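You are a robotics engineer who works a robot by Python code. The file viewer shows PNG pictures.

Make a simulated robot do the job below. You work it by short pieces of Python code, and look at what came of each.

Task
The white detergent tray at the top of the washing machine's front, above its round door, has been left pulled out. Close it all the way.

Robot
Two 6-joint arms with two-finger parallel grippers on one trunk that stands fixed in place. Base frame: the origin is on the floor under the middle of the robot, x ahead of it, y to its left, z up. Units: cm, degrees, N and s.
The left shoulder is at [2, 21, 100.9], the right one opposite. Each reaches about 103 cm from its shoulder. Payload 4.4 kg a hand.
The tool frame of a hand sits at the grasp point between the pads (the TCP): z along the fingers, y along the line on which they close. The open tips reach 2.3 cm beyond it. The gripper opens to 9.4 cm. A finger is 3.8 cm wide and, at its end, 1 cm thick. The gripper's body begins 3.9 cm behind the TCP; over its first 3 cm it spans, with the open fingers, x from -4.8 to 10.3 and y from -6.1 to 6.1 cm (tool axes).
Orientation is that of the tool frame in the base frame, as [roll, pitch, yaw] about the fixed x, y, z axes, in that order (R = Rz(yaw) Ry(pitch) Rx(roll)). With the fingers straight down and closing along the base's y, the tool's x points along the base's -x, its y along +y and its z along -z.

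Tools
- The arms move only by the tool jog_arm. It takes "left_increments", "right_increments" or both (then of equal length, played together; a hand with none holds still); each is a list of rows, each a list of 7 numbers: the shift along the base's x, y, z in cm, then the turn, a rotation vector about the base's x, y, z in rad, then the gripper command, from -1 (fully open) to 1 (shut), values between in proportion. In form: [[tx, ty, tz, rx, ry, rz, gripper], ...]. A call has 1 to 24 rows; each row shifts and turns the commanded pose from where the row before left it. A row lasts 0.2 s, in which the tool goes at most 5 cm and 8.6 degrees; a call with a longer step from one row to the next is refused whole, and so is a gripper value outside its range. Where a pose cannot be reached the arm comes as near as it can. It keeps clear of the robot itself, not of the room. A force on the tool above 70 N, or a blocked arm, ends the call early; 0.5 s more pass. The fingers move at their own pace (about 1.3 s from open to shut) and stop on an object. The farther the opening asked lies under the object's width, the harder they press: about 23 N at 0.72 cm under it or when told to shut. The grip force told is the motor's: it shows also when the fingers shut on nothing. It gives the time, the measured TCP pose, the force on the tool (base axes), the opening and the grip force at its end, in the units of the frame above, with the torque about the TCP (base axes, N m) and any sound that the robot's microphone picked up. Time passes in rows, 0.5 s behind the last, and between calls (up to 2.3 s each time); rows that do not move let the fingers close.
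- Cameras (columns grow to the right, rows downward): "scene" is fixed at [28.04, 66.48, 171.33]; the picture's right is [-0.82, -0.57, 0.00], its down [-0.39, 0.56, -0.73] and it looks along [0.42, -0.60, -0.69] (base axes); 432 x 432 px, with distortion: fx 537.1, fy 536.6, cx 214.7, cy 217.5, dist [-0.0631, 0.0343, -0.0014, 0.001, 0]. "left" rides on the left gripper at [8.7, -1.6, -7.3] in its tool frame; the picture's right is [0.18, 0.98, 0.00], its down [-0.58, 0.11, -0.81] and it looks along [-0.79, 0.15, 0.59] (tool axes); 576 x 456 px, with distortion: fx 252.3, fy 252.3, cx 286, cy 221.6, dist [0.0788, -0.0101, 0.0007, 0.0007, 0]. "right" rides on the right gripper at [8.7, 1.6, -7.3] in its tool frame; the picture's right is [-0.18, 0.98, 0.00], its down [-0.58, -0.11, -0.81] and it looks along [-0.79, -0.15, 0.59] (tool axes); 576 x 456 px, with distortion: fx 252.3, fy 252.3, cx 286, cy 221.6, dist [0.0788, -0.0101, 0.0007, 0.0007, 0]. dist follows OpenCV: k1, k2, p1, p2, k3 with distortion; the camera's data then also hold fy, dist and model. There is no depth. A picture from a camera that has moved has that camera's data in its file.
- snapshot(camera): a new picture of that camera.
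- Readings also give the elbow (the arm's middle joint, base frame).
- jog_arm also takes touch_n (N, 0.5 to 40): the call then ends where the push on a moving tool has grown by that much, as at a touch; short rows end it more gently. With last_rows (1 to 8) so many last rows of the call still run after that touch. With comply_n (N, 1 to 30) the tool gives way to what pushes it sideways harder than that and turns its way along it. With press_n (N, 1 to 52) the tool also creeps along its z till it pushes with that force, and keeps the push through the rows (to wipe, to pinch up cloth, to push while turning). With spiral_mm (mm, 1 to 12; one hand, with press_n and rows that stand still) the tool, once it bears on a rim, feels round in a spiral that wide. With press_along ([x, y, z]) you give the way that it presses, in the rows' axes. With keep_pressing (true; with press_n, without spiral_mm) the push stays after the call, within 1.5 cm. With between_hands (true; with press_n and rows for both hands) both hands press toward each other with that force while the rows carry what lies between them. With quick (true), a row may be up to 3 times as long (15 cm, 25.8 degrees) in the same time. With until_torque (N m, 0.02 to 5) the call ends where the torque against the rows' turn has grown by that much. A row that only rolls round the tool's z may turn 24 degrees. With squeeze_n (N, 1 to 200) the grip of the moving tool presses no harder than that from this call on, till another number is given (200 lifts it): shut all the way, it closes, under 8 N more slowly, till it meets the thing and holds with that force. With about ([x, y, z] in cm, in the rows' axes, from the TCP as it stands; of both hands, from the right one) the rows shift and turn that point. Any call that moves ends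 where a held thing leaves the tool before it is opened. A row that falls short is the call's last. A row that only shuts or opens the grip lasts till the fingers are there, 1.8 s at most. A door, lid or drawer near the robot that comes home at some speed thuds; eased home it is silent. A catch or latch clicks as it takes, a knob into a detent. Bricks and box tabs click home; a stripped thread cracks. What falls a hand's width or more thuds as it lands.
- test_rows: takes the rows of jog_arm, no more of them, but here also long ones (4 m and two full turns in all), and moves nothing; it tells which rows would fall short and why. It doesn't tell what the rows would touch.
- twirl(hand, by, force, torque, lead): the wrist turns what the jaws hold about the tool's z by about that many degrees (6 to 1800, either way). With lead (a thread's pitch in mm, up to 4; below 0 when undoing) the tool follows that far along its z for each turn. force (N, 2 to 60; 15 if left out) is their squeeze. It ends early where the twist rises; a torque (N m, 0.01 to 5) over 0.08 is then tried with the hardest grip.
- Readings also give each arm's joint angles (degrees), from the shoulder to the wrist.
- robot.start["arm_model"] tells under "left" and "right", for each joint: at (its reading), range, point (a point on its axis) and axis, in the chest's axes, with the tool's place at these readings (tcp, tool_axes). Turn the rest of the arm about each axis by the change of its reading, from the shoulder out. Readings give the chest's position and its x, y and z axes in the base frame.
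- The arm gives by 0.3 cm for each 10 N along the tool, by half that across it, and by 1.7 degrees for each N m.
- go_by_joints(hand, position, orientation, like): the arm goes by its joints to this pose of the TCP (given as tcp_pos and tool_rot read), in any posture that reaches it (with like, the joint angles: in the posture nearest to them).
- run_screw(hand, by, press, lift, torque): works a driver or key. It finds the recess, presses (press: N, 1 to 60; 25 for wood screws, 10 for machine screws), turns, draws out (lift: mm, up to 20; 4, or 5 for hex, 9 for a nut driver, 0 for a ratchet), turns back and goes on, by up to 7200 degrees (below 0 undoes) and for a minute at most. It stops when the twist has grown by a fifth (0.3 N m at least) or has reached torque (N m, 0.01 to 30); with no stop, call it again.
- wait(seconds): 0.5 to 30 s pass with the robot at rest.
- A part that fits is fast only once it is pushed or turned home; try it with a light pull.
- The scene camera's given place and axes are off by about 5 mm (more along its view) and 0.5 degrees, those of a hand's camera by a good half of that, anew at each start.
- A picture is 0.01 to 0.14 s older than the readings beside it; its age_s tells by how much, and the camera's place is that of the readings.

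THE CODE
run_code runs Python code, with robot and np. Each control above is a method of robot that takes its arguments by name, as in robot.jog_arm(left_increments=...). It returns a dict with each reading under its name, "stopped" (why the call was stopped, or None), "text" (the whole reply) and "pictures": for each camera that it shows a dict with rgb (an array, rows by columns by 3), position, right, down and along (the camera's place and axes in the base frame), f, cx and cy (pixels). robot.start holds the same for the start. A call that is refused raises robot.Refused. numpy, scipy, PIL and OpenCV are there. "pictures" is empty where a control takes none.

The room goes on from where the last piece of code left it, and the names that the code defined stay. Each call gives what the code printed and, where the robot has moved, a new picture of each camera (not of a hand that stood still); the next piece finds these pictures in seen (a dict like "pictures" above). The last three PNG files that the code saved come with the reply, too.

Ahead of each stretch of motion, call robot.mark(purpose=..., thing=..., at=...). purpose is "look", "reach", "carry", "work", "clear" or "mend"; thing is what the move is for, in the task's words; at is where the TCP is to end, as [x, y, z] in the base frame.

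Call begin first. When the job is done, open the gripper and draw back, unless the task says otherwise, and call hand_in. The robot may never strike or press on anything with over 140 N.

Request:
begin()

```text
The code runs in /workdir/runs/start0.
time_s: 0.0
left_tcp_pos: [47.61, 23.32, 101.18]
left_tool_rot: [-180.0, 0.0, 179.9]
left_ft_force: [0.4, 1.3, 0.5]
left_torque: [-0.02, -0.05, 0.03]
left_finger_gap: 9.39
left_grip_force: 0.0
left_joint angles: [-12.7, 17.2, 0.0, 127.3, -28.8, 43.9, 35.1]
left_elbow: [19.58, 32.1, 143.03]
right_tcp_pos: [57.0, -26.33, 92.99]
right_tool_rot: [180.0, 0.0, 179.9]
right_ft_force: [-0.4, 0.1, -0.6]
right_torque: [-0.01, 0.02, -0.02]
right_finger_gap: 9.37
right_grip_force: 0.1
right_joint angles: [-4.5, 31.4, 0.0, 115.5, -32.5, 39.5, 31.0]
right_elbow: [30.02, -31.76, 137.08]
chest position: [-0.05, 0.16, 100.82]
chest axes: [[1.0, 0.0, 0.0], [0.0, 1.0, 0.0], [0.0, 0.0, 1.0]]
at 0 s; pictures: scene, right, left
```

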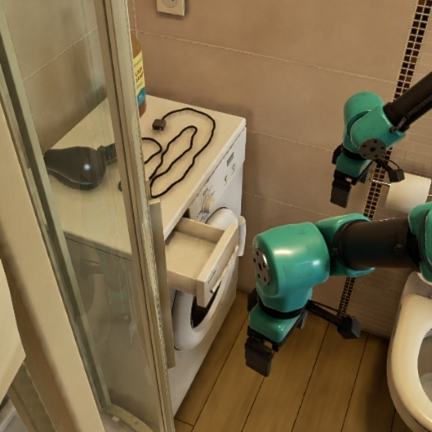

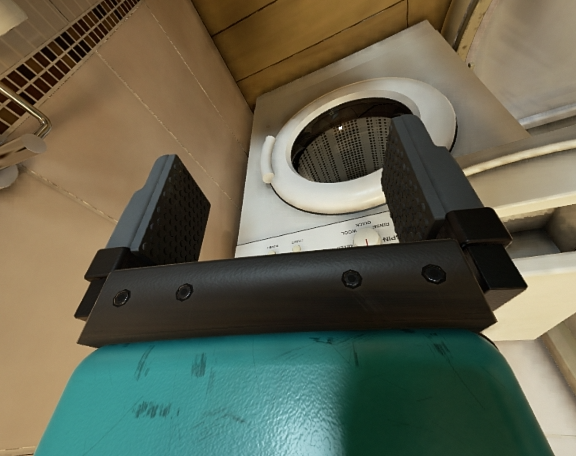

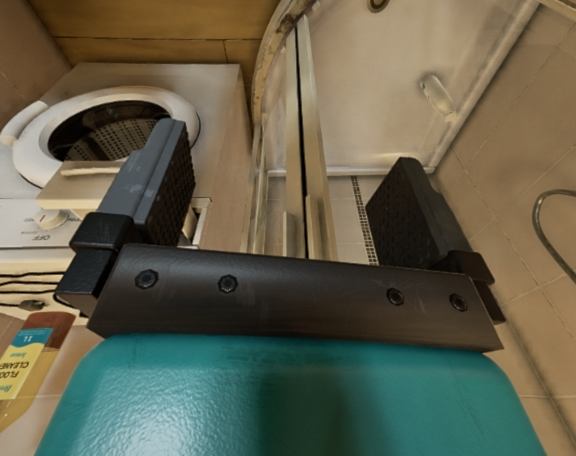

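```python
from PIL import Image
import cv2
P=robot.start["pictures"]
for k,p in P.items():
    print(k,{a:b for a,b in p.items() if a!='rgb'})
    Image.fromarray(p['rgb']).resize((p['rgb'].shape[1]*2,p['rgb'].shape[0]*2),Image.LANCZOS).save(f'{k}0.png')
s=P['scene']['rgb']
Image.fromarray(s[130:360,120:290]).resize((170*5,230*5),Image.BICUBIC).save('scene0.png')
print(robot.start['arm_model'])
```

```text
scene {'position': array([ 28.04,  66.48, 171.33]), 'right': array([-0.8199, -0.5725,  0.    ]), 'down': array([-0.3932,  0.5631, -0.7268]), 'along': array([ 0.4161, -0.5959, -0.6868]), 'f': 537.1, 'cx': 214.7, 'cy': 217.5, 'fy': 536.6, 'dist': array([-0.0631,  0.0343, -0.0014,  0.001 ,  0.    ]), 'model': 'radial', 'age_s': 0.024}
right {'position': array([ 48.19, -24.66, 100.34]), 'right': array([ 1.832e-01,  9.831e-01, -5.000e-04]), 'down': array([ 0.5816, -0.1079,  0.8063]), 'along': array([ 0.7926, -0.148 , -0.5916]), 'f': 252.3, 'cx': 286.0, 'cy': 221.6, 'fy': 252.3, 'dist': array([ 0.0788, -0.0101,  0.0007,  0.0007,  0.    ]), 'model': 'radial', 'age_s': 0.034}
left {'position': array([ 38.85,  21.72, 108.4 ]), 'right': array([-1.829e-01,  9.831e-01,  6.000e-04]), 'down': array([0.5815, 0.1077, 0.8064]), 'along': array([ 0.7927,  0.1478, -0.5914]), 'f': 252.3, 'cx': 286.0, 'cy': 221.6, 'fy': 252.3, 'dist': array([ 0.0788, -0.0101,  0.0007,  0.0007,  0.    ]), 'model': 'radial', 'age_s': 0.026}
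{'left': {'at': [-12.67, 17.19, 0.0, 127.29, -28.85, 43.85, 35.11], 'range': [[-129.0, 129.0], [-84.0, 118.0], [0.0, 0.0], [2.0, 147.0], [-164.0, 164.0], [-115.0, 115.0], [-172.0, 172.0]], 'point': [[2.0, 14.84, -16.77], [2.0, 20.96, 0.0], [6.04, 24.7, 12.9], [19.31, 32.21, 42.16], [29.28, 27.61, 36.1], [47.62, 23.35, 17.94], [47.62, 23.35, 10.94]], 'axis': [[0.0, 0.3429, 0.9394], [0.2193, 0.9165, -0.3346], [0.0, 0.0, 0.0], [0.2193, 0.9165, -0.3346], [-0.5669, 0.3988, 0.7209], [0.5752, 0.818, -0.0002], [-0.0002, 0.0003, 1.0]], 'slides': [False, False, False, False, False, False, False], 'tcp': [47.62, 23.34, 0.24], 'tool_axes': [[-1.0, 0.0002, -0.0002], [0.0002, 1.0, -0.0003], [0.0002, -0.0003, -1.0]]}, 'right': {'at': [-4.54, 31.38, 0.0, 115.48, -32.5, 39.48, 31.01], 'range': [[-129.0, 129.0], [-84.0, 118.0], [0.0, 0.0], [2.0, 147.0], [-164.0, 164.0], [-115.0, 115.0], [-172.0, 172.0]], 'point': [[2.0, -14.84, -16.77], [2.0, -20.96, 0.0], [9.28, -24.53, 11.45], [29.76, -31.85, 36.25], [39.65, -28.48, 29.3], [57.01, -26.28, 9.86], [57.01, -26.28, 2.86]], 'axis': [[0.0, 0.3429, -0.9394], [-0.0791, 0.9364, 0.3418], [0.0, 0.0, 0.0], [-0.0791, 0.9364, 0.3418], [0.5451, 0.3277, -0.7717], [-0.5152, 0.8571, 0.0001], [0.0001, 0.0002, -1.0]], 'slides': [False, False, False, False, False, False, False], 'tcp': [57.01, -26.28, -7.84], 'tool_axes': [[-1.0, 0.0, -0.0001], [0.0, 1.0, 0.0002], [0.0001, 0.0002, -1.0]]}}
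at 0 s; pictures: right0.png, left0.png, scene0.png
```

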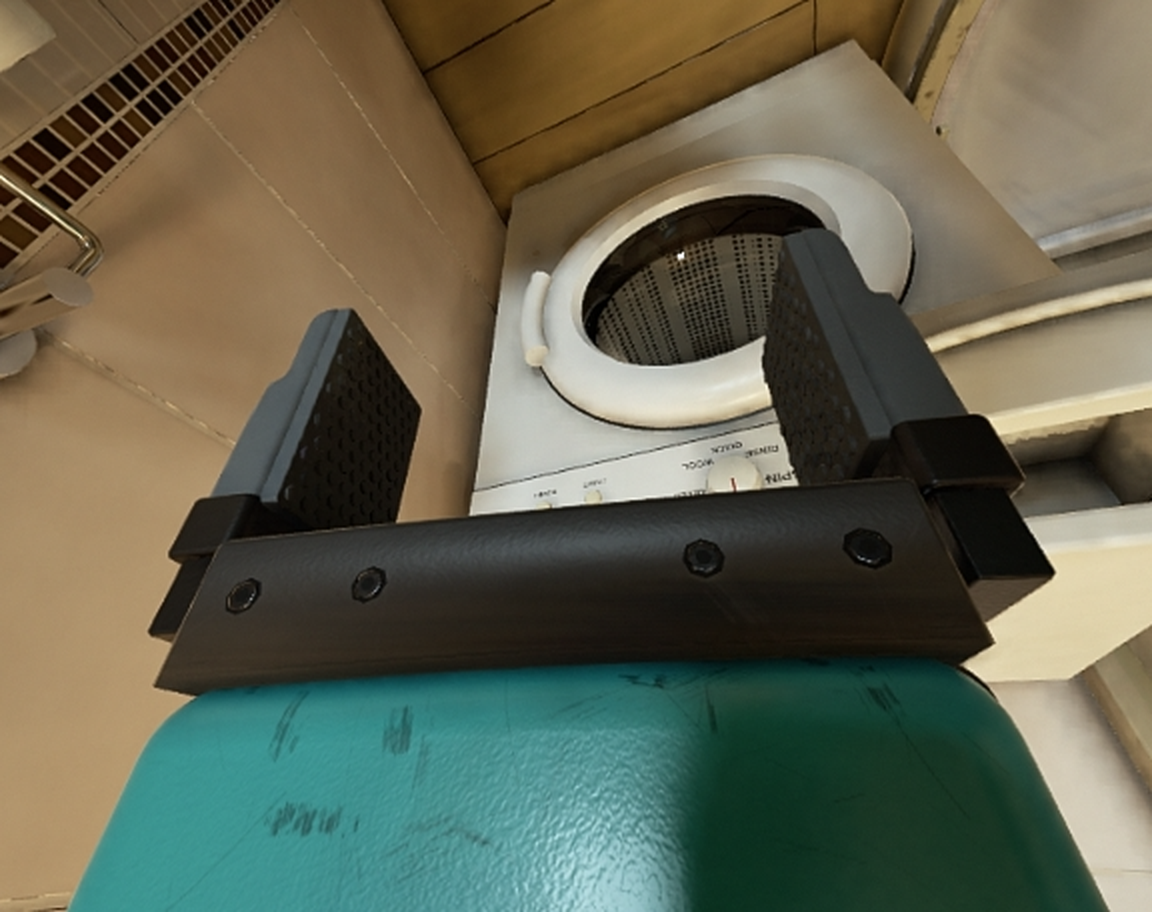

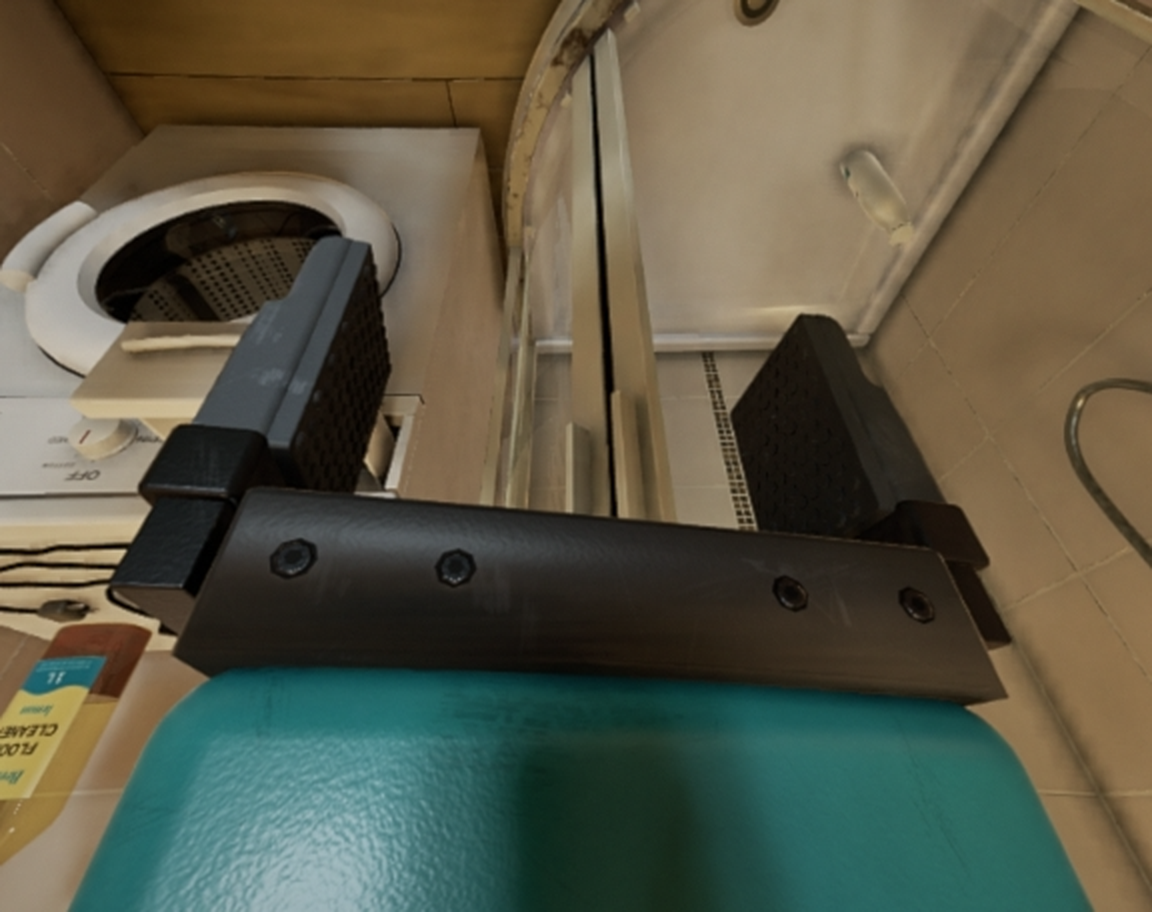

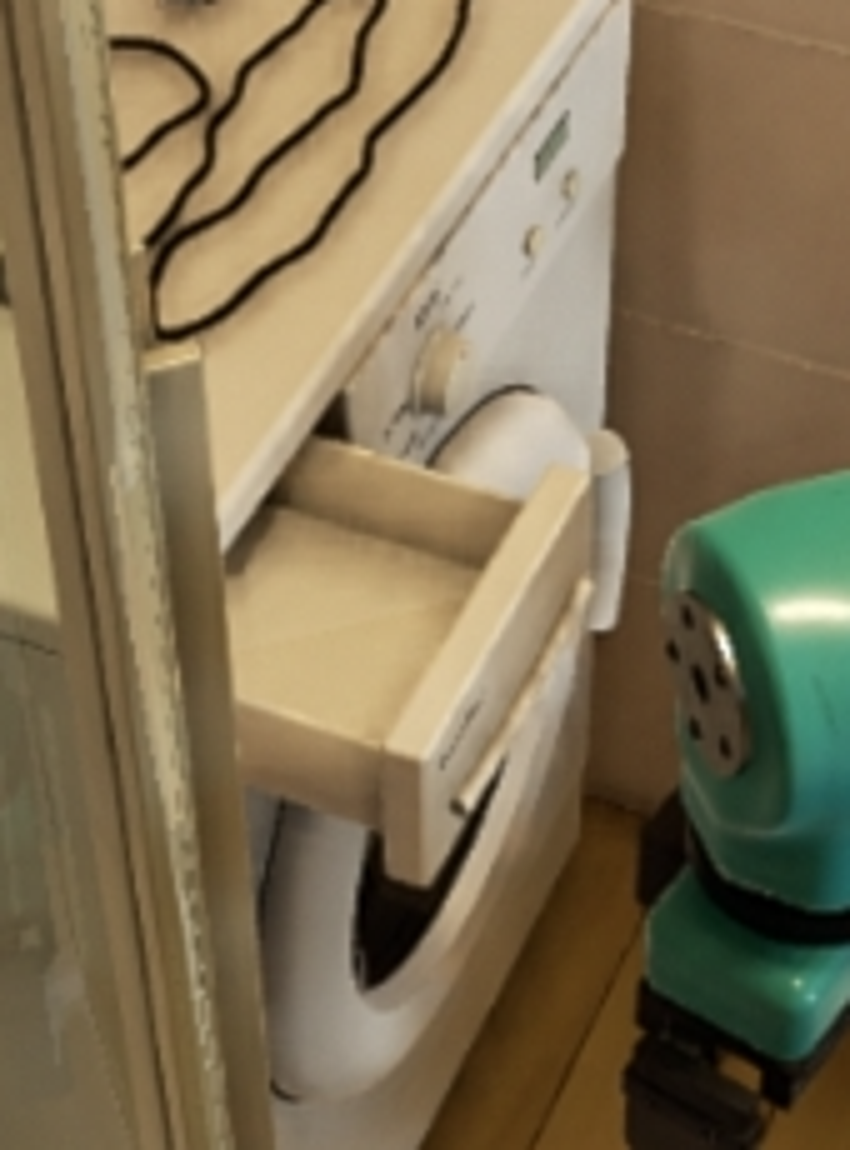

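```python
def ray(p,u,v):
    K=np.array([[p['f'],0,p['cx']],[0,p['fy'],p['cy']],[0,0,1.]])
    x,y=cv2.undistortPoints(np.array([[[u,v]]],float),K,np.array(p['dist'])).ravel()
    d=x*np.array(p['right'])+y*np.array(p['down'])+np.array(p['along'])
    return np.array(p['position'],float),d/np.linalg.norm(d)
def tri(*rs):
    A=np.zeros((3,3));b=np.zeros(3)
    for o,d in rs:
        M=np.eye(3)-np.outer(d,d);A+=M;b+=M@o
    X=np.linalg.solve(A,b)
    return X.round(2),[round(float(np.linalg.norm(np.cross(X-o,d))),2) for o,d in rs]
def onp(r,ax,val):
    o,d=r;return (o+d*(val-o[ax])/d[ax]).round(2)
def proj(p,X):
    X=np.atleast_2d(X)-np.array(p['position'])
    C=np.stack([X@p['right'],X@p['down'],X@p['along']],1)
    K=np.array([[p['f'],0,p['cx']],[0,p['fy'],p['cy']],[0,0,1.]])
    return cv2.projectPoints(C,np.zeros(3),np.zeros(3),K,np.array(p['dist']))[0].reshape(-1,2)
S=lambda u,v:ray(P['scene'],120+(u+.5)/5-.5,130+(v+.5)/5-.5)
L=lambda u,v:ray(P['left'],(u+.5)/2-.5,(v+.5)/2-.5)
R=lambda u,v:ray(P['right'],(u+.5)/2-.5,(v+.5)/2-.5)
print('tray top right front',tri(S(588,472),L(72,399)))
print('tray top right back',tri(S(552,465),L(85,416)))
print('handle right end',tri(S(585,582),L(124,345)))
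print('bottom R',tri(L(160,126),R(513,195)), onp(L(160,126),2,0),onp(R(513,195),2,0))
print('bottom L',tri(L(480,128),R(854,40)),onp(L(480,128),2,0),onp(R(854,40),2,0))
print('knob',tri(S(455,370),L(95,437),R(734,482)))
print('btn',tri(S(536,242),R(593,497)))
print('door handle top',tri(S(605,450),R(537,355),L(8,278)))
def crop(p,x0,y0,x1,y1,k,name):
    Image.fromarray(p['rgb'][y0:y1,x0:x1]).resize(((x1-x0)*k,(y1-y0)*k),Image.BICUBIC).save(name)
crop(P['left'],0,130,240,290,5,'a.png')
crop(P['right'],400,100,576,360,4,'b.png')
crop(P['scene'],0,0,432,432,2,'c.png')
```

```text
tray top right front (array([ 76.79, -11.65,  81.35]), [0.93, 0.93])
tray top right back (array([ 78.27, -11.05,  81.73]), [0.67, 0.67])
handle right end (array([75.22, -9.52, 76.55]), [0.79, 0.79])
bottom R (array([ 97.99, -45.94,   0.72]), [0.11, 0.11]) [ 98.51 -46.41   0.  ] [ 98.23 -46.09   0.  ]
bottom L (array([85.34, 12.5 ,  1.4 ]), [0.13, 0.13]) [86.09 12.39  0.  ] [85.72 12.99  0.  ]
knob (array([ 88.78, -17.82,  76.82]), [1.08, 0.75, 0.54])
btn (array([ 92.  , -31.08,  75.34]), [0.77, 0.77])
door handle top (array([ 90.88, -37.33,  54.66]), [1.0, 0.42, 0.61])
at 0 s; pictures: a.png, b.png, c.png
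```

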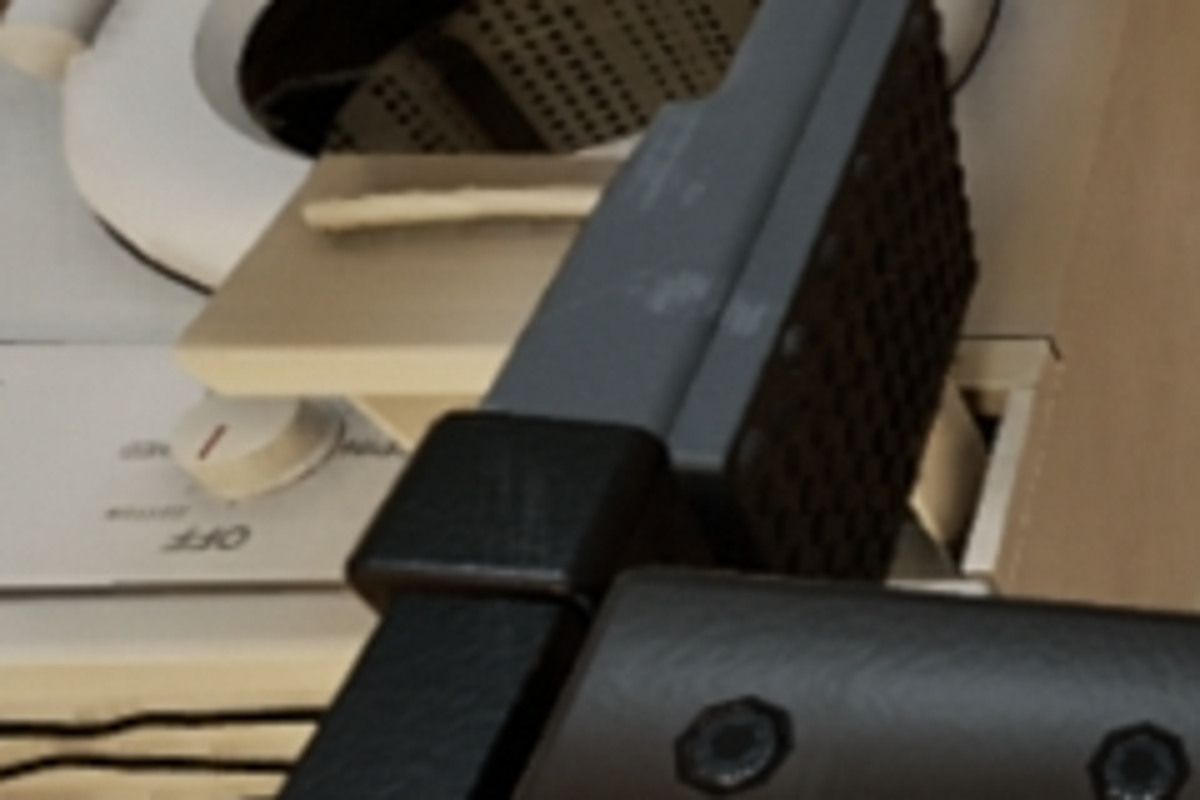

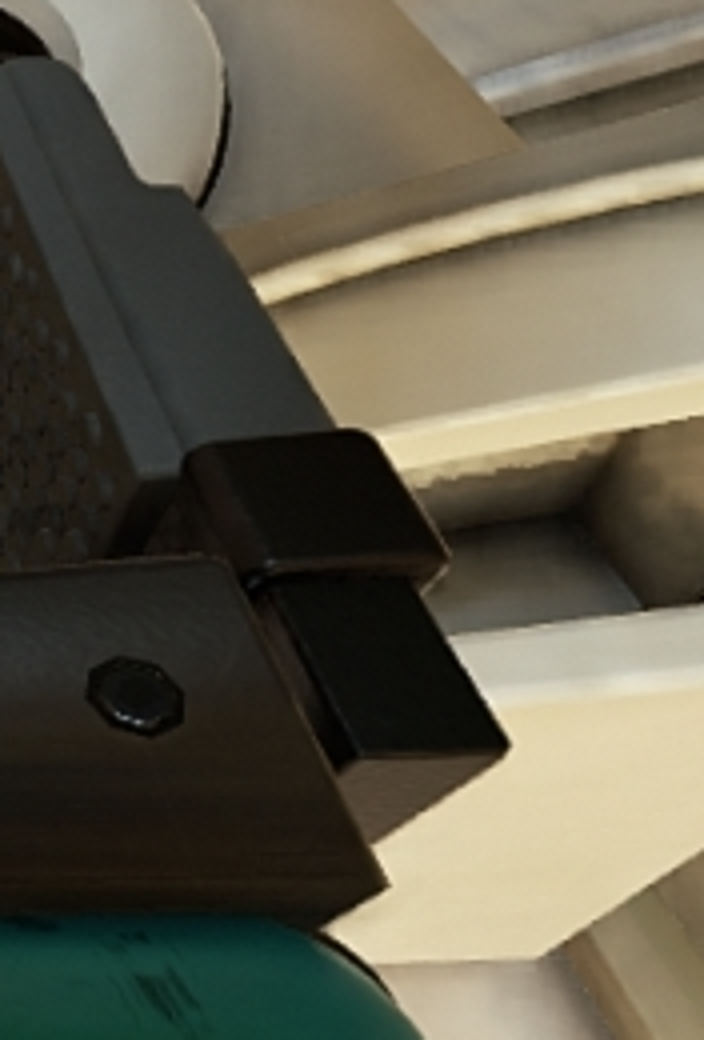

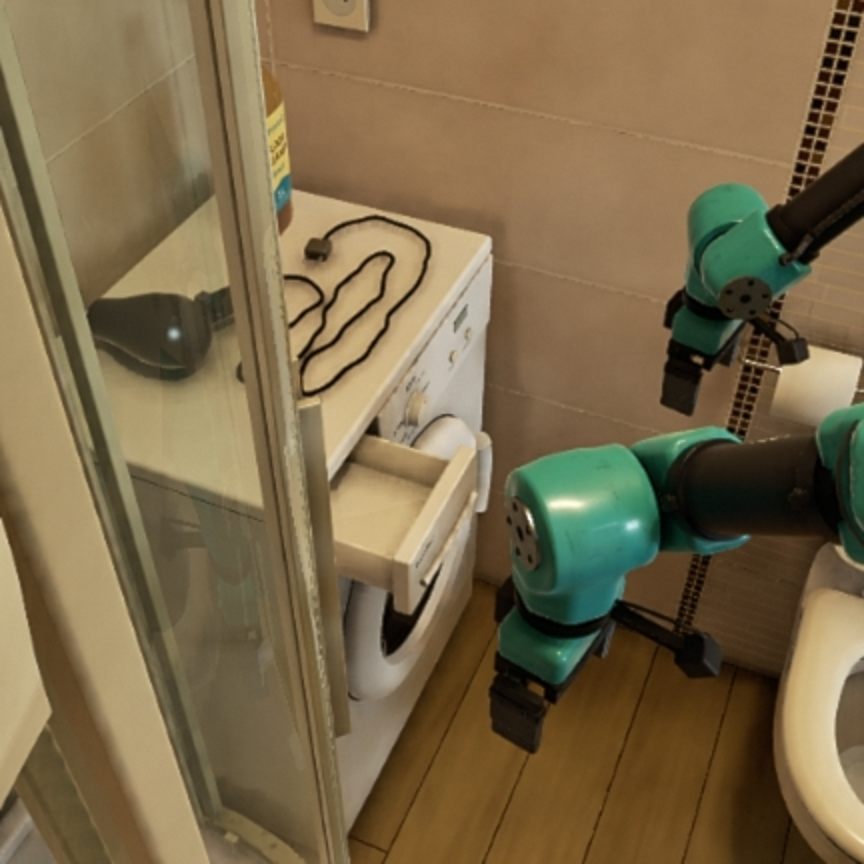

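```python
from scipy.spatial.transform import Rotation as Ro
a=np.radians(12.0);n=np.array([np.cos(a),np.sin(a),0]);t=np.array([-np.sin(a),np.cos(a),0])
f=lambda X:(np.round([X@n,X@t,X[2]],2))
def onn(r,val):
    o,d=r;return o+d*(val-o@n)/(d@n)
for nm,uv in dict(TRF=(588,472),TLF=(422,757),TLB=(386,749),TRB=(552,465)).items():
    X=onp(S(*uv),2,81.4);print(nm,X,f(X))
d0=onp(S(422,757),2,81.4)@n
print('BLF',f(onn(S(424,886),d0)),'handle L',f(onn(S(460,806),d0-.7)))
L2=lambda u,v:ray(P['left'],(u+.5)/5-.5,130+(v+.5)/5-.5)
R2=lambda u,v:ray(P['right'],400+(u+.5)/4-.5,100+(v+.5)/4-.5)
# intersect edge planes from two hand cameras
def plane(r1,r2):
    m=np.cross(r1[1],r2[1]);m/=np.linalg.norm(m);return m,m@r1[0]
def line(*pls):
    A=np.array([p[0] for p in pls]+[t]);b=np.array([p[1] for p in pls]+[-18.])
    X=np.linalg.lstsq(A,b,rcond=None)[0];return f(X)
print('top edge',line(plane(L2(178,349),L2(500,346)),plane(R2(380,432),R2(700,366)),plane(S(588,472),S(422,757))))
print('handle',line(plane(L2(310,213),L2(590,200)),plane(R2(265,290),R2(700,175)),plane(S(585,585),S(460,806))))
print('bottom',f(onn(L2(325,156),72.7)),f(onn(L2(178,349),72.7)),f(onn(R2(520,148),72.7)))
print('machine',f(np.array([98.2,-46.1,0])),f(np.array([85.6,12.7,0])),f(onn(L2(1052,340),86.2)),f(onn(L2(990,580),86.2)))
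tilt=np.radians(32)
z=n*np.cos(tilt)+np.array([0,0,-np.sin(tilt)]);y=t;x=np.cross(y,z)
Rg=np.stack([x,y,z],1);print(Ro.from_matrix(Rg).as_euler('xyz',degrees=True))
p0=np.array(robot.start['right_tcp_pos']);R0=Ro.from_euler('xyz',robot.start['right_tool_rot'],degrees=True)
pg=n*65.5+t*(-18.0)+np.array([0,0,79.3]);print(pg)
rv=(Ro.from_matrix(Rg)*R0.inv()).as_rotvec();print(np.degrees(np.linalg.norm(rv)))
N=12
s=np.linspace(0,1,N+1);s=s*s*(3-2*s);ds=np.diff(s)
rows=[list((pg-p0)*d)+list(rv*d)+[1.0] for d in ds]
print(robot.test_rows(right_increments=rows+[list(n*5)+[0,0,0,1]]*4)['text'])
```

```text
TRF [ 76.78 -12.78  81.4 ] [ 72.45 -28.46  81.4 ]
TLF [72.94  6.24 81.4 ] [72.64 -9.06 81.4 ]
TLB [74.48  6.77 81.4 ] [74.26 -8.86 81.4 ]
TRB [ 78.47 -12.19  81.4 ] [ 74.22 -28.24  81.4 ]
BLF [72.64 -8.98 72.32] handle L [ 71.94 -11.56  75.5 ]
top edge [ 72.62 -18.    81.25]
handle [ 71.77 -18.    75.76]
bottom [ 72.7  -26.41  72.27] [ 72.7  -26.23  81.24] [ 72.7  -14.13  72.03]
machine [ 86.47 -65.51   0.  ] [86.37 -5.37  0.  ] [86.2  -5.53 69.12] [86.2  -5.72 81.99]
[ 180.   58. -168.]
[67.81107828 -3.98844106 79.3       ]
59.141184552934774
right hand would fall short: row 9, 10, 11 (row 9: joint 4 at its end (1 is at the shoulder); short by 2.7 cm and 6.0 degrees; another posture of the arm reaches the last pose)
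at 0 s; pictures: scene
```

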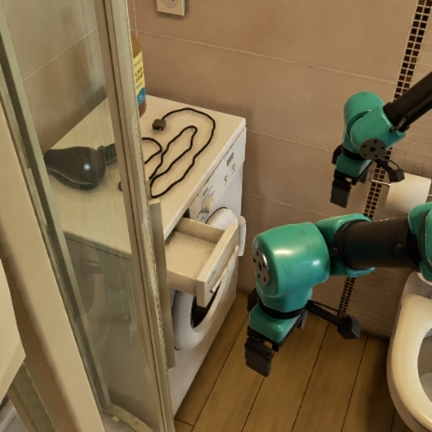

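```python
from scipy.optimize import least_squares
ch=np.array([-0.05,0.16,100.82])
def fk(h,q,allp=False):
    m=robot.start['arm_model'][h]
    Rr=np.eye(3);tt=np.zeros(3);pts=[]
    for i in range(7):
        p=np.array(m['point'][i]);ax=np.array(m['axis'][i])
        pts.append(Rr@p+tt+ch)
        Ri=Ro.from_rotvec(ax*np.radians(q[i]-m['at'][i])).as_matrix()
        tt=tt+Rr@(p-Ri@p);Rr=Rr@Ri
    out=Rr@np.array(m['tcp'])+tt+ch, Rr@np.array(m['tool_axes']).T
    return (out+(np.array(pts),)) if allp else out
def ik(h,p,Rm,q0):
    def r(v):
        q=np.insert(v,2,0);pp,RR=fk(h,q)
        return np.r_[pp-p,30*Ro.from_matrix(RR@Rm.T).as_rotvec()]
    s=least_squares(r,np.delete(q0,2));return np.insert(s.x,2,0),s.cost
def Rt(tilt,yaw=0):
    tl=np.radians(tilt);z=n*np.cos(tl)+np.array([0,0,-np.sin(tl)]);x=np.cross(t,z)
    return Ro.from_euler('z',yaw,degrees=True).as_matrix()@np.stack([x,t,z],1)
W=lambda a,b,c:n*a+t*b+np.array([0,0,c])
for h in ['right','left']:
  for tilt,yaw in [(32,0),(40,0),(45,0),(50,0),(40,-12),(40,15),(20,0)]:
    q=np.array(robot.start['arm_model'][h]['at']);p0,R0=fk(h,q)
    Rg=Rt(tilt,yaw);pg=W(65.5,-18,79.3);rv=Ro.from_matrix(Rg@R0.T).as_rotvec()
    out=[]
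    for s in np.linspace(0,1,21)[1:]:
        q,c=ik(h,p0+(pg-p0)*s,Ro.from_rotvec(rv*s).as_matrix()@R0,q)
    out.append(q.round(0))
    for d in range(1,21):
        q,c=ik(h,pg+n*d,Rg,q)
        if d in(10,20):out.append(q.round(0))
    print(h,tilt,yaw,*out)
```

```text
right 32 0 [  -2.   60.    0.  113. -177.   49.  156.] [  -3.   65.    0.   95. -174.   36.  153.] [  -5.   73.    0.   73. -167.   22.  148.]
right 40 0 [  -3.   58.    0.  113. -170.   40.  151.] [  -4.   64.    0.   95. -164.   28.  146.] [  -6.   72.    0.   73. -148.   16.  130.]
right 45 0 [  -4.   57.    0.  112. -165.   34.  147.] [  -5.   63.    0.   94. -155.   23.  138.] [  -8.   72.    0.   74. -129.   14.  113.]
right 50 0 [  -5.   56.    0.  112. -157.   29.  142.] [  -6.   63.    0.   95. -142.   20.  127.] [ -10.   72.    0.   74. -104.   15.   90.]
right 40 -12 [  -6.   59.    0.  115. -155.   47.  151.] [  -8.   64.    0.   97. -147.   36.  142.] [  -9.   73.    0.   75. -131.   27.  124.]
right 40 15 [   0.   57.    0.  107. -193.   29.  159.] [  -2.   63.    0.   86. -201.   14.  169.] [  -4.   73.    0.   64. -187.    1.  157.]
right 20 0 [  -0.   63.    0.  113. -184.   63.  159.] [  -2.   67.    0.   95. -182.   49.  159.] [  -3.   75.    0.   72. -181.   34.  159.]
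left 32 0 [ -18.   66.    0.  110. -138.   61.  155.] [ -14.   69.    0.   95. -137.   52.  146.] [ -11.   75.    0.   75. -131.   41.  133.]
left 40 0 [ -19.   64.    0.  110. -132.   52.  151.] [ -15.   68.    0.   94. -128.   44.  139.] [ -12.   75.    0.   74. -117.   36.  122.]
left 45 0 [ -19.   63.    0.  109. -127.   47.  147.] [ -15.   67.    0.   93. -121.   40.  134.] [ -13.   75.    0.   72. -106.   33.  113.]
left 50 0 [ -19.   62.    0.  108. -121.   42.  142.] [ -16.   67.    0.   92. -112.   36.  126.] [-14.  75.   0.  70. -93.  32. 102.]
left 40 -12 [ -15.   63.    0.  111. -146.   47.  150.] [ -11.   66.    0.   95. -142.   37.  140.] [  -9.   73.    0.   75. -131.   27.  124.]
left 40 15 [ -23.   66.    0.  106. -114.   58.  152.] [ -18.   70.    0.   90. -111.   52.  139.] [ -16.   78.    0.   68. -102.   47.  121.]
left 20 0 [ -17.   69.    0.  110. -144.   75.  159.] [ -13.   72.    0.   94. -146.   64.  152.] [ -10.   78.    0.   74. -145.   51.  143.]
at 0 s; pictures: none, as the robot has not moved
```

```python
q0=np.array(robot.start['arm_model']['right']['at'])
Rg=Rt(28);pg=W(61.5,-18.0,79.3)
qg,c=ik('right',pg,Rg,np.array([-2,60,0,113,3,-49,-24.]));print(qg.round(1),c,pg)
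for s in np.linspace(0,1,11):
    p,Rm,pts=fk('right',q0+(qg-q0)*s,True)
    print(round(s,1),f(p),'tip',f(p+Rm[:,2]*2.3),'cam',f(p+Rm@[8.7,1.6,-7.3]),'elbow',pts[3].round(0))
q=qg
for d in range(0,25,4):
    q,c=ik('right',pg+n*d,Rg,q);print(d,q.round(0))
crop(P['scene'],230,290,370,390,7,'a.png')
```

```text
[-17.3  59.7   0.  116.7  17.2 -56.3 -24.1] 3.765406745743838e-23 [63.89848788 -4.82008783 79.3       ]
0.0 [ 50.28 -37.39  92.98] tip [ 50.28 -37.39  90.68] cam [ 42.11 -34.02 100.28] elbow [ 30. -32. 137.]
0.1 [ 52.47 -33.69  90.63] tip [ 52.71 -33.46  88.35] cam [ 43.4  -31.56  97.31] elbow [ 31. -30. 136.]
0.2 [ 54.5  -30.26  88.63] tip [ 54.97 -29.82  86.42] cam [ 44.65 -29.05  94.39] elbow [ 33. -29. 135.]
0.3 [ 56.35 -27.17  86.93] tip [ 57.06 -26.58  84.82] cam [ 45.87 -26.58  91.54] elbow [ 35. -28. 134.]
0.4 [ 58.   -24.51  85.45] tip [ 58.95 -23.83  83.47] cam [ 47.03 -24.23  88.78] elbow [ 36. -26. 132.]
0.5 [ 59.42 -22.31  84.15] tip [ 60.6  -21.61  82.3 ] cam [ 48.13 -22.06  86.14] elbow [ 38. -25. 131.]
0.6 [ 60.56 -20.6   82.98] tip [ 61.96 -19.93  81.27] cam [ 49.12 -20.17  83.6 ] elbow [ 39. -23. 130.]
0.7 [ 61.38 -19.35  81.9 ] tip [ 62.98 -18.79  80.35] cam [ 49.96 -18.62  81.2 ] elbow [ 40. -21. 128.]
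0.8 [ 61.84 -18.55  80.92] tip [ 63.61 -18.13  79.52] cam [ 50.59 -17.47  78.95] elbow [ 41. -19. 127.]
0.9 [ 61.88 -18.12  80.04] tip [ 63.81 -17.89  78.8 ] cam [ 50.95 -16.73  76.89] elbow [ 42. -18. 126.]
1.0 [ 61.5 -18.   79.3] tip [ 63.53 -18.    78.22] cam [ 50.97 -16.4   75.05] elbow [ 42. -16. 124.]
0 [-17.  60.   0. 117.  17. -56. -24.]
4 [-17.  61.   0. 110.  18. -51. -26.]
8 [-16.  63.   0. 102.  19. -45. -29.]
12 [-16.  65.   0.  94.  21. -40. -31.]
16 [-16.  67.   0.  85.  23. -34. -35.]
20 [-15.  70.   0.  76.  28. -27. -40.]
24 [-14.  74.   0.  64.  36. -20. -50.]
at 0 s; pictures: a.png
```

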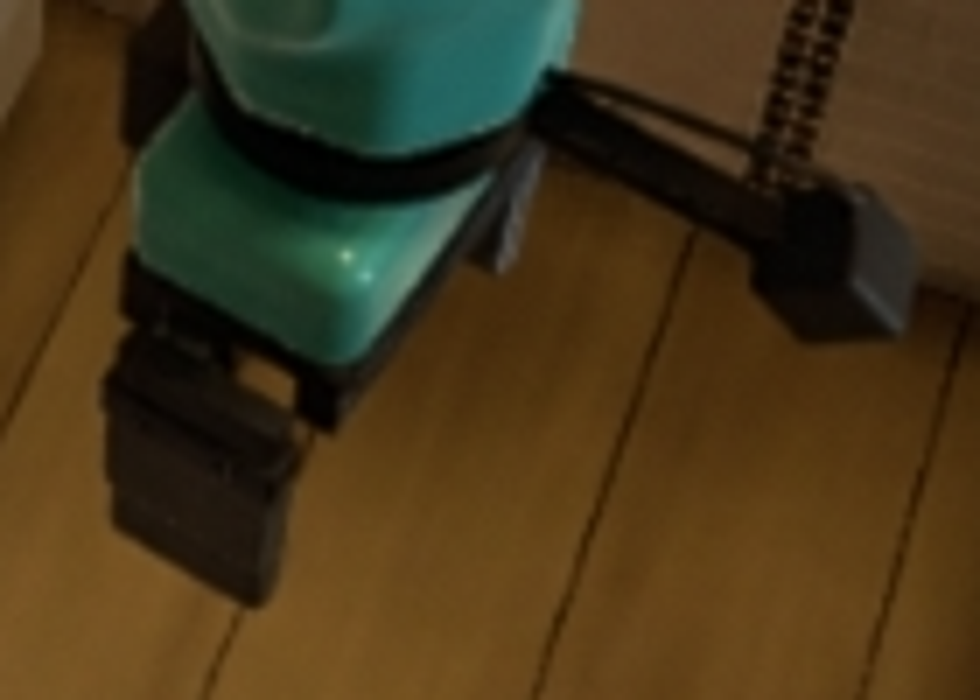

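```python
Rg=Rt(32);pg=W(61.5,-18.0,78.8)
qg,c=ik('right',pg,Rg,qg)
robot.mark(purpose='reach',thing='detergent tray',at=pg.round(1).tolist())
r=robot.go_by_joints(hand='right',position=pg.tolist(),orientation=Ro.from_matrix(Rg).as_euler('xyz',degrees=True).tolist(),like=qg.tolist())
print(r['text'])
```

```text
time_s: 3.2
left_tcp_pos: [47.61, 23.33, 101.18]
left_tool_rot: [-180.0, 0.0, 179.9]
left_ft_force: [-0.3, 0.5, 0.7]
left_torque: [-0.01, 0.0, 0.01]
left_finger_gap: 9.39
left_grip_force: 0.1
left_joint angles: [-12.7, 17.2, 0.0, 127.3, -28.9, 43.9, 35.1]
left_elbow: [19.58, 32.1, 143.03]
right_tcp_pos: [63.99, -4.88, 78.8]
right_tool_rot: [-179.7, 57.8, -168.0]
right_ft_force: [0.3, 0.2, 0.0]
right_torque: [-0.02, -0.03, 0.01]
right_finger_gap: 9.37
right_grip_force: 0.0
right_joint angles: [-17.5, 59.3, 0.0, 115.2, 20.3, -50.8, -26.3]
right_elbow: [42.27, -16.12, 124.16]
chest position: [-0.05, 0.16, 100.82]
chest axes: [[1.0, 0.0, 0.0], [0.0, 1.0, 0.0], [0.0, 0.0, 1.0]]
at 3 s; pictures: scene, right
```

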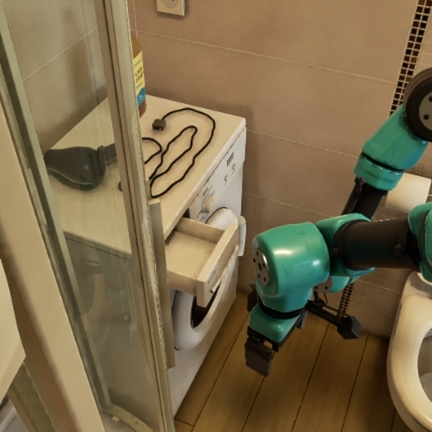

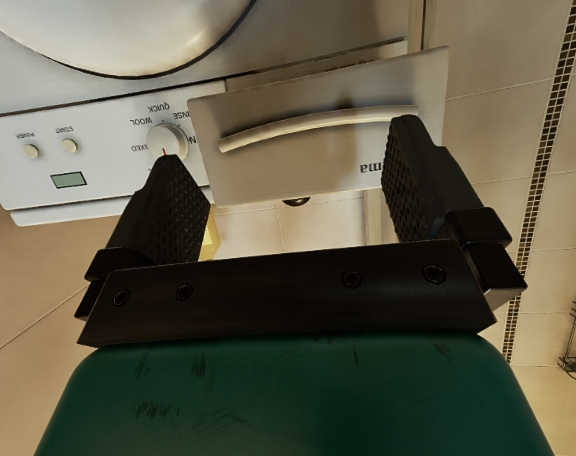

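```python
P1=dict(seen)
crop(P1['right'],0,0,480,260,3,'a.png')
Q=lambda u,v:ray(P1['right'],u,v)
for nm,rs in dict(TR=(Q(217,206),L2(178,349)),BR=(Q(187,100),L2(325,156)),BL=(Q(448,46),S(424,886)),btn=(Q(69,146),R(593,497)),knob=(Q(163,143),L(95,437),R(734,482))).items():
    X,e=tri(*rs);print(nm,f(X),e)
for uv in [(217,206),(187,100),(448,46),(380,187)]:print(uv,f(onn(Q(*uv),72.6)))
for uv in [(226,79),(406,39),(0,114),(3,209),(18,225)]:print(uv,f(onn(Q(*uv),86.0)))
```

```text
TR [ 72.46 -25.98  81.46] [0.04, 0.04]
BR [ 72.46 -26.08  72.55] [0.01, 0.01]
BL [72.06 -7.77 73.01] [0.65, 0.65]
btn [ 84.51 -49.44  74.11] [0.1, 0.1]
knob [ 84.13 -35.97  75.7 ] [0.32, 0.35, 0.26]
(217, 206) [ 72.6  -26.08  81.52]
(187, 100) [ 72.6  -26.13  72.53]
(448, 46) [72.6  -6.98 72.51]
(380, 187) [ 72.6  -11.3   81.61]
(226, 79) [ 86.   -26.48  69.32]
(406, 39) [86.   -5.58 69.24]
(0, 114) [ 86.   -58.07  69.12]
(3, 209) [ 86.   -65.98  81.78]
(18, 225) [ 86.   -65.16  84.61]
at 3 s; pictures: a.png
```

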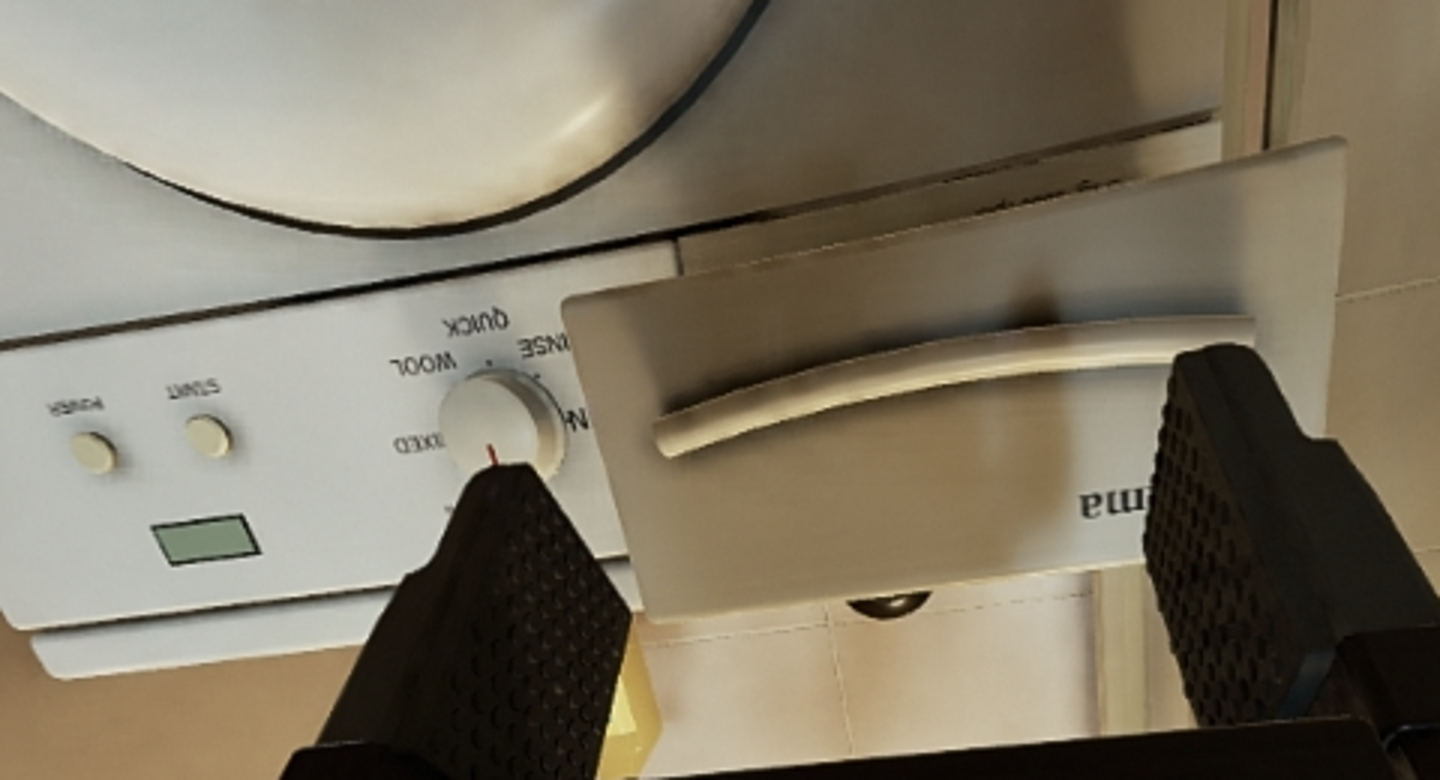

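```python
p1=W(68.3,-16.7,78.8)
robot.mark(purpose='reach',thing='detergent tray',at=p1.round(1).tolist())
w=np.array([.7,1.2,1.4,1.3,1.1,.8,.5]);w/=w.sum()
r=robot.jog_arm(right_increments=[list((p1-pg)*k)+[0,0,0,1] for k in w])
print(r['stopped'],f(np.array(r['right_tcp_pos'])),r['right_ft_force'],r['right_finger_gap'])
if r['stopped'] is None and np.linalg.norm(r['right_ft_force'])<5:
    robot.mark(purpose='work',thing='detergent tray',at=W(82.6,-16.7,78.8).round(1).tolist())
    r=robot.jog_arm(right_increments=[list(n*1.0)+[0,0,0,1]]*12+[list(n*0.33)+[0,0,0,1]]*11,touch_n=18)
    print(r['text']);print(f(np.array(r['right_tcp_pos'])))
```

```text
None [ 68.19 -16.55  78.74] [0.7, 0.6, 0.9] 0.01
time_s: 12.2
left_tcp_pos: [47.6, 23.33, 101.18]
left_tool_rot: [-180.0, 0.0, 179.9]
left_ft_force: [0.7, 0.4, 0.2]
left_torque: [0.02, 0.02, -0.02]
left_finger_gap: 9.39
left_grip_force: 0.1
left_joint angles: [-12.7, 17.2, 0.0, 127.3, -28.9, 43.9, 35.1]
left_elbow: [19.58, 32.1, 143.03]
right_tcp_pos: [84.07, 0.83, 78.95]
right_tool_rot: [179.9, 58.1, -168.0]
right_ft_force: [-3.4, 0.2, 1.8]
right_torque: [0.0, -0.07, 0.0]
right_finger_gap: 0.01
right_grip_force: 18.2
right_joint angles: [-15.5, 71.6, 0.0, 69.4, 41.3, -20.9, -53.8]
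right_elbow: [45.96, -13.18, 115.29]
right joints allow a turn about the tool's z of: [220.0, -120.0]
chest position: [-0.06, 0.16, 100.82]
chest axes: [[1.0, 0.0003, 0.0001], [-0.0003, 1.0, 0.0], [-0.0001, 0.0, 1.0]]
heard: click
stopped in row 22 (right hand): the force on the tool changed by as much as was asked; the commanded pose now lies on the row's line, as far along as the tool got
[ 82.41 -16.67  78.95]
at 12 s; pictures: scene, right
```

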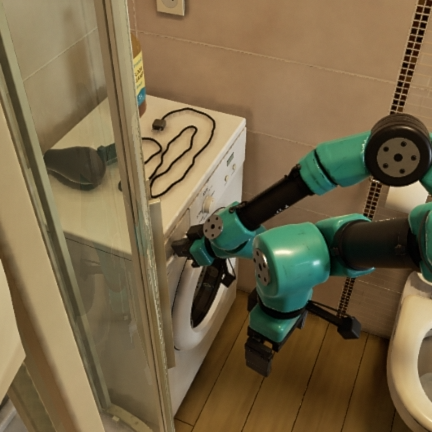

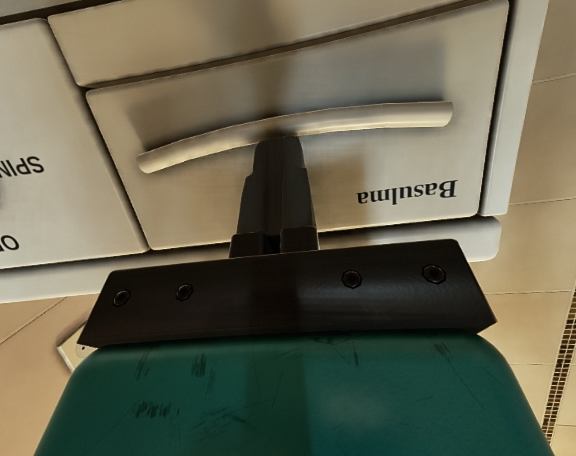

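```python
P2=dict(seen)
crop(P2['right'],0,0,576,310,2,'a.png');crop(P2['scene'],140,170,250,310,7,'b.png')
Q2=lambda u,v:ray(P2['right'],u,v)
for uv in [(86,91),(151,250),(478,214),(508,0)]:print(uv,f(onn(Q2(*uv),85.4)))
for nm,rs in dict(panel_corner=(Q2(46,16),Q(225,80)),top_left=(Q2(507,213),L2(992,575))).items():
    X,e=tri(*rs);print(nm,f(X),e)
```

```text
(86, 91) [ 85.4  -26.19  72.6 ]
(151, 250) [ 85.4  -26.27  81.71]
(478, 214) [85.4  -7.13 81.52]
(508, 0) [85.4  -7.25 72.63]
panel_corner [ 85.38 -26.47  69.56] [0.06, 0.06]
top_left [85.93 -5.54 81.89] [0.04, 0.04]
at 12 s; pictures: a.png, b.png
```

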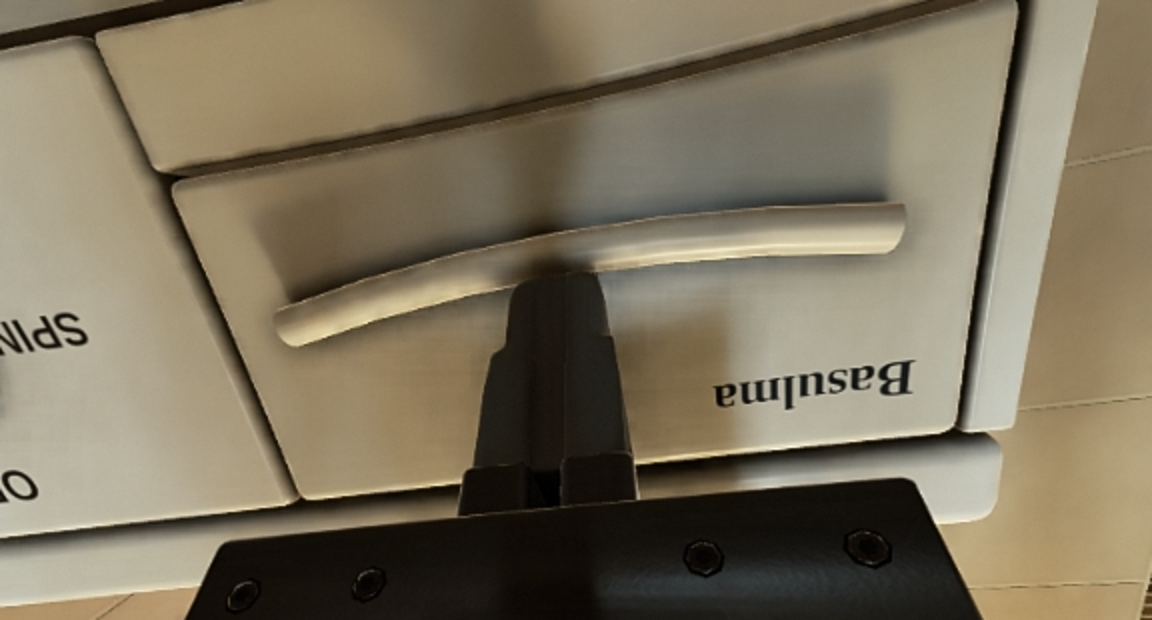

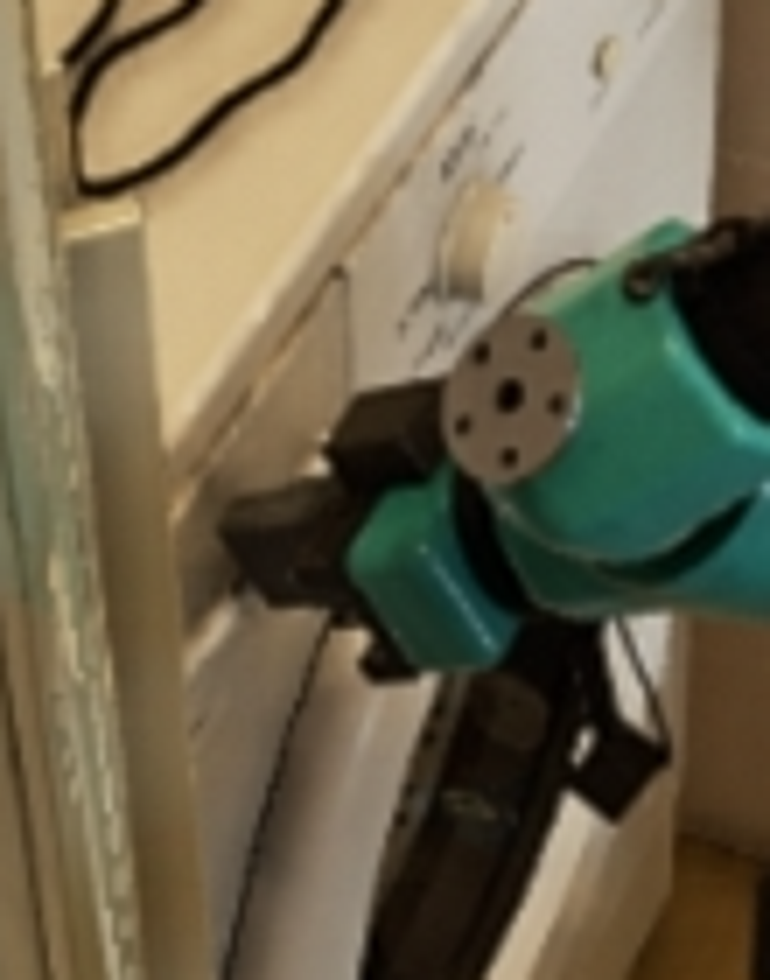

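```python
steps=[1,2,2.5,2.5,2.5,2.5,2,1.3,0.7]
pe=np.array(r['right_tcp_pos'])-n*sum(steps)
robot.mark(purpose='clear',thing='detergent tray',at=pe.round(1).tolist())
r=robot.jog_arm(right_increments=[list(-n*s)+[0,0,0,1 if i<1 else -1] for i,s in enumerate(steps)])
print(r['text'])
p=r['pictures'].get('right') or robot.snapshot(camera='right')['pictures']['right']
im=cv2.resize(p['rgb'],None,fx=4,fy=4,interpolation=cv2.INTER_CUBIC)
for uv in proj(p,np.array([W(85.4,-26.19,72.6),W(85.4,-26.27,81.71),W(85.4,-7.13,81.52),W(85.4,-7.25,72.63)])):
    cv2.circle(im,tuple(int(round((c+.5)*4-.5)) for c in uv),4,(255,0,0),1)
Image.fromarray(im[100:1000,400:1900]).save('a.png')
```

```text
time_s: 14.5
left_tcp_pos: [47.61, 23.32, 101.18]
left_tool_rot: [-180.0, 0.0, 179.9]
left_ft_force: [-0.2, 0.3, -0.7]
left_torque: [0.0, 0.0, -0.01]
left_finger_gap: 9.39
left_grip_force: 0.1
left_joint angles: [-12.7, 17.2, 0.0, 127.3, -28.8, 43.9, 35.1]
left_elbow: [19.58, 32.1, 143.03]
right_tcp_pos: [67.64, -2.76, 78.85]
right_tool_rot: [179.8, 58.2, -167.9]
right_ft_force: [0.2, -0.7, -0.4]
right_torque: [0.0, 0.0, -0.02]
right_finger_gap: 9.4
right_grip_force: 0.1
right_joint angles: [-18.1, 61.1, 0.0, 107.7, 22.0, -45.7, -28.7]
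right_elbow: [42.74, -15.16, 123.36]
right joints allow a turn about the tool's z of: [200.0, -140.0]
chest position: [-0.06, 0.16, 100.82]
chest axes: [[1.0, 0.0, 0.0], [0.0, 1.0, 0.0], [0.0, 0.0, 1.0]]
at 14 s; pictures: scene, right, a.png
```

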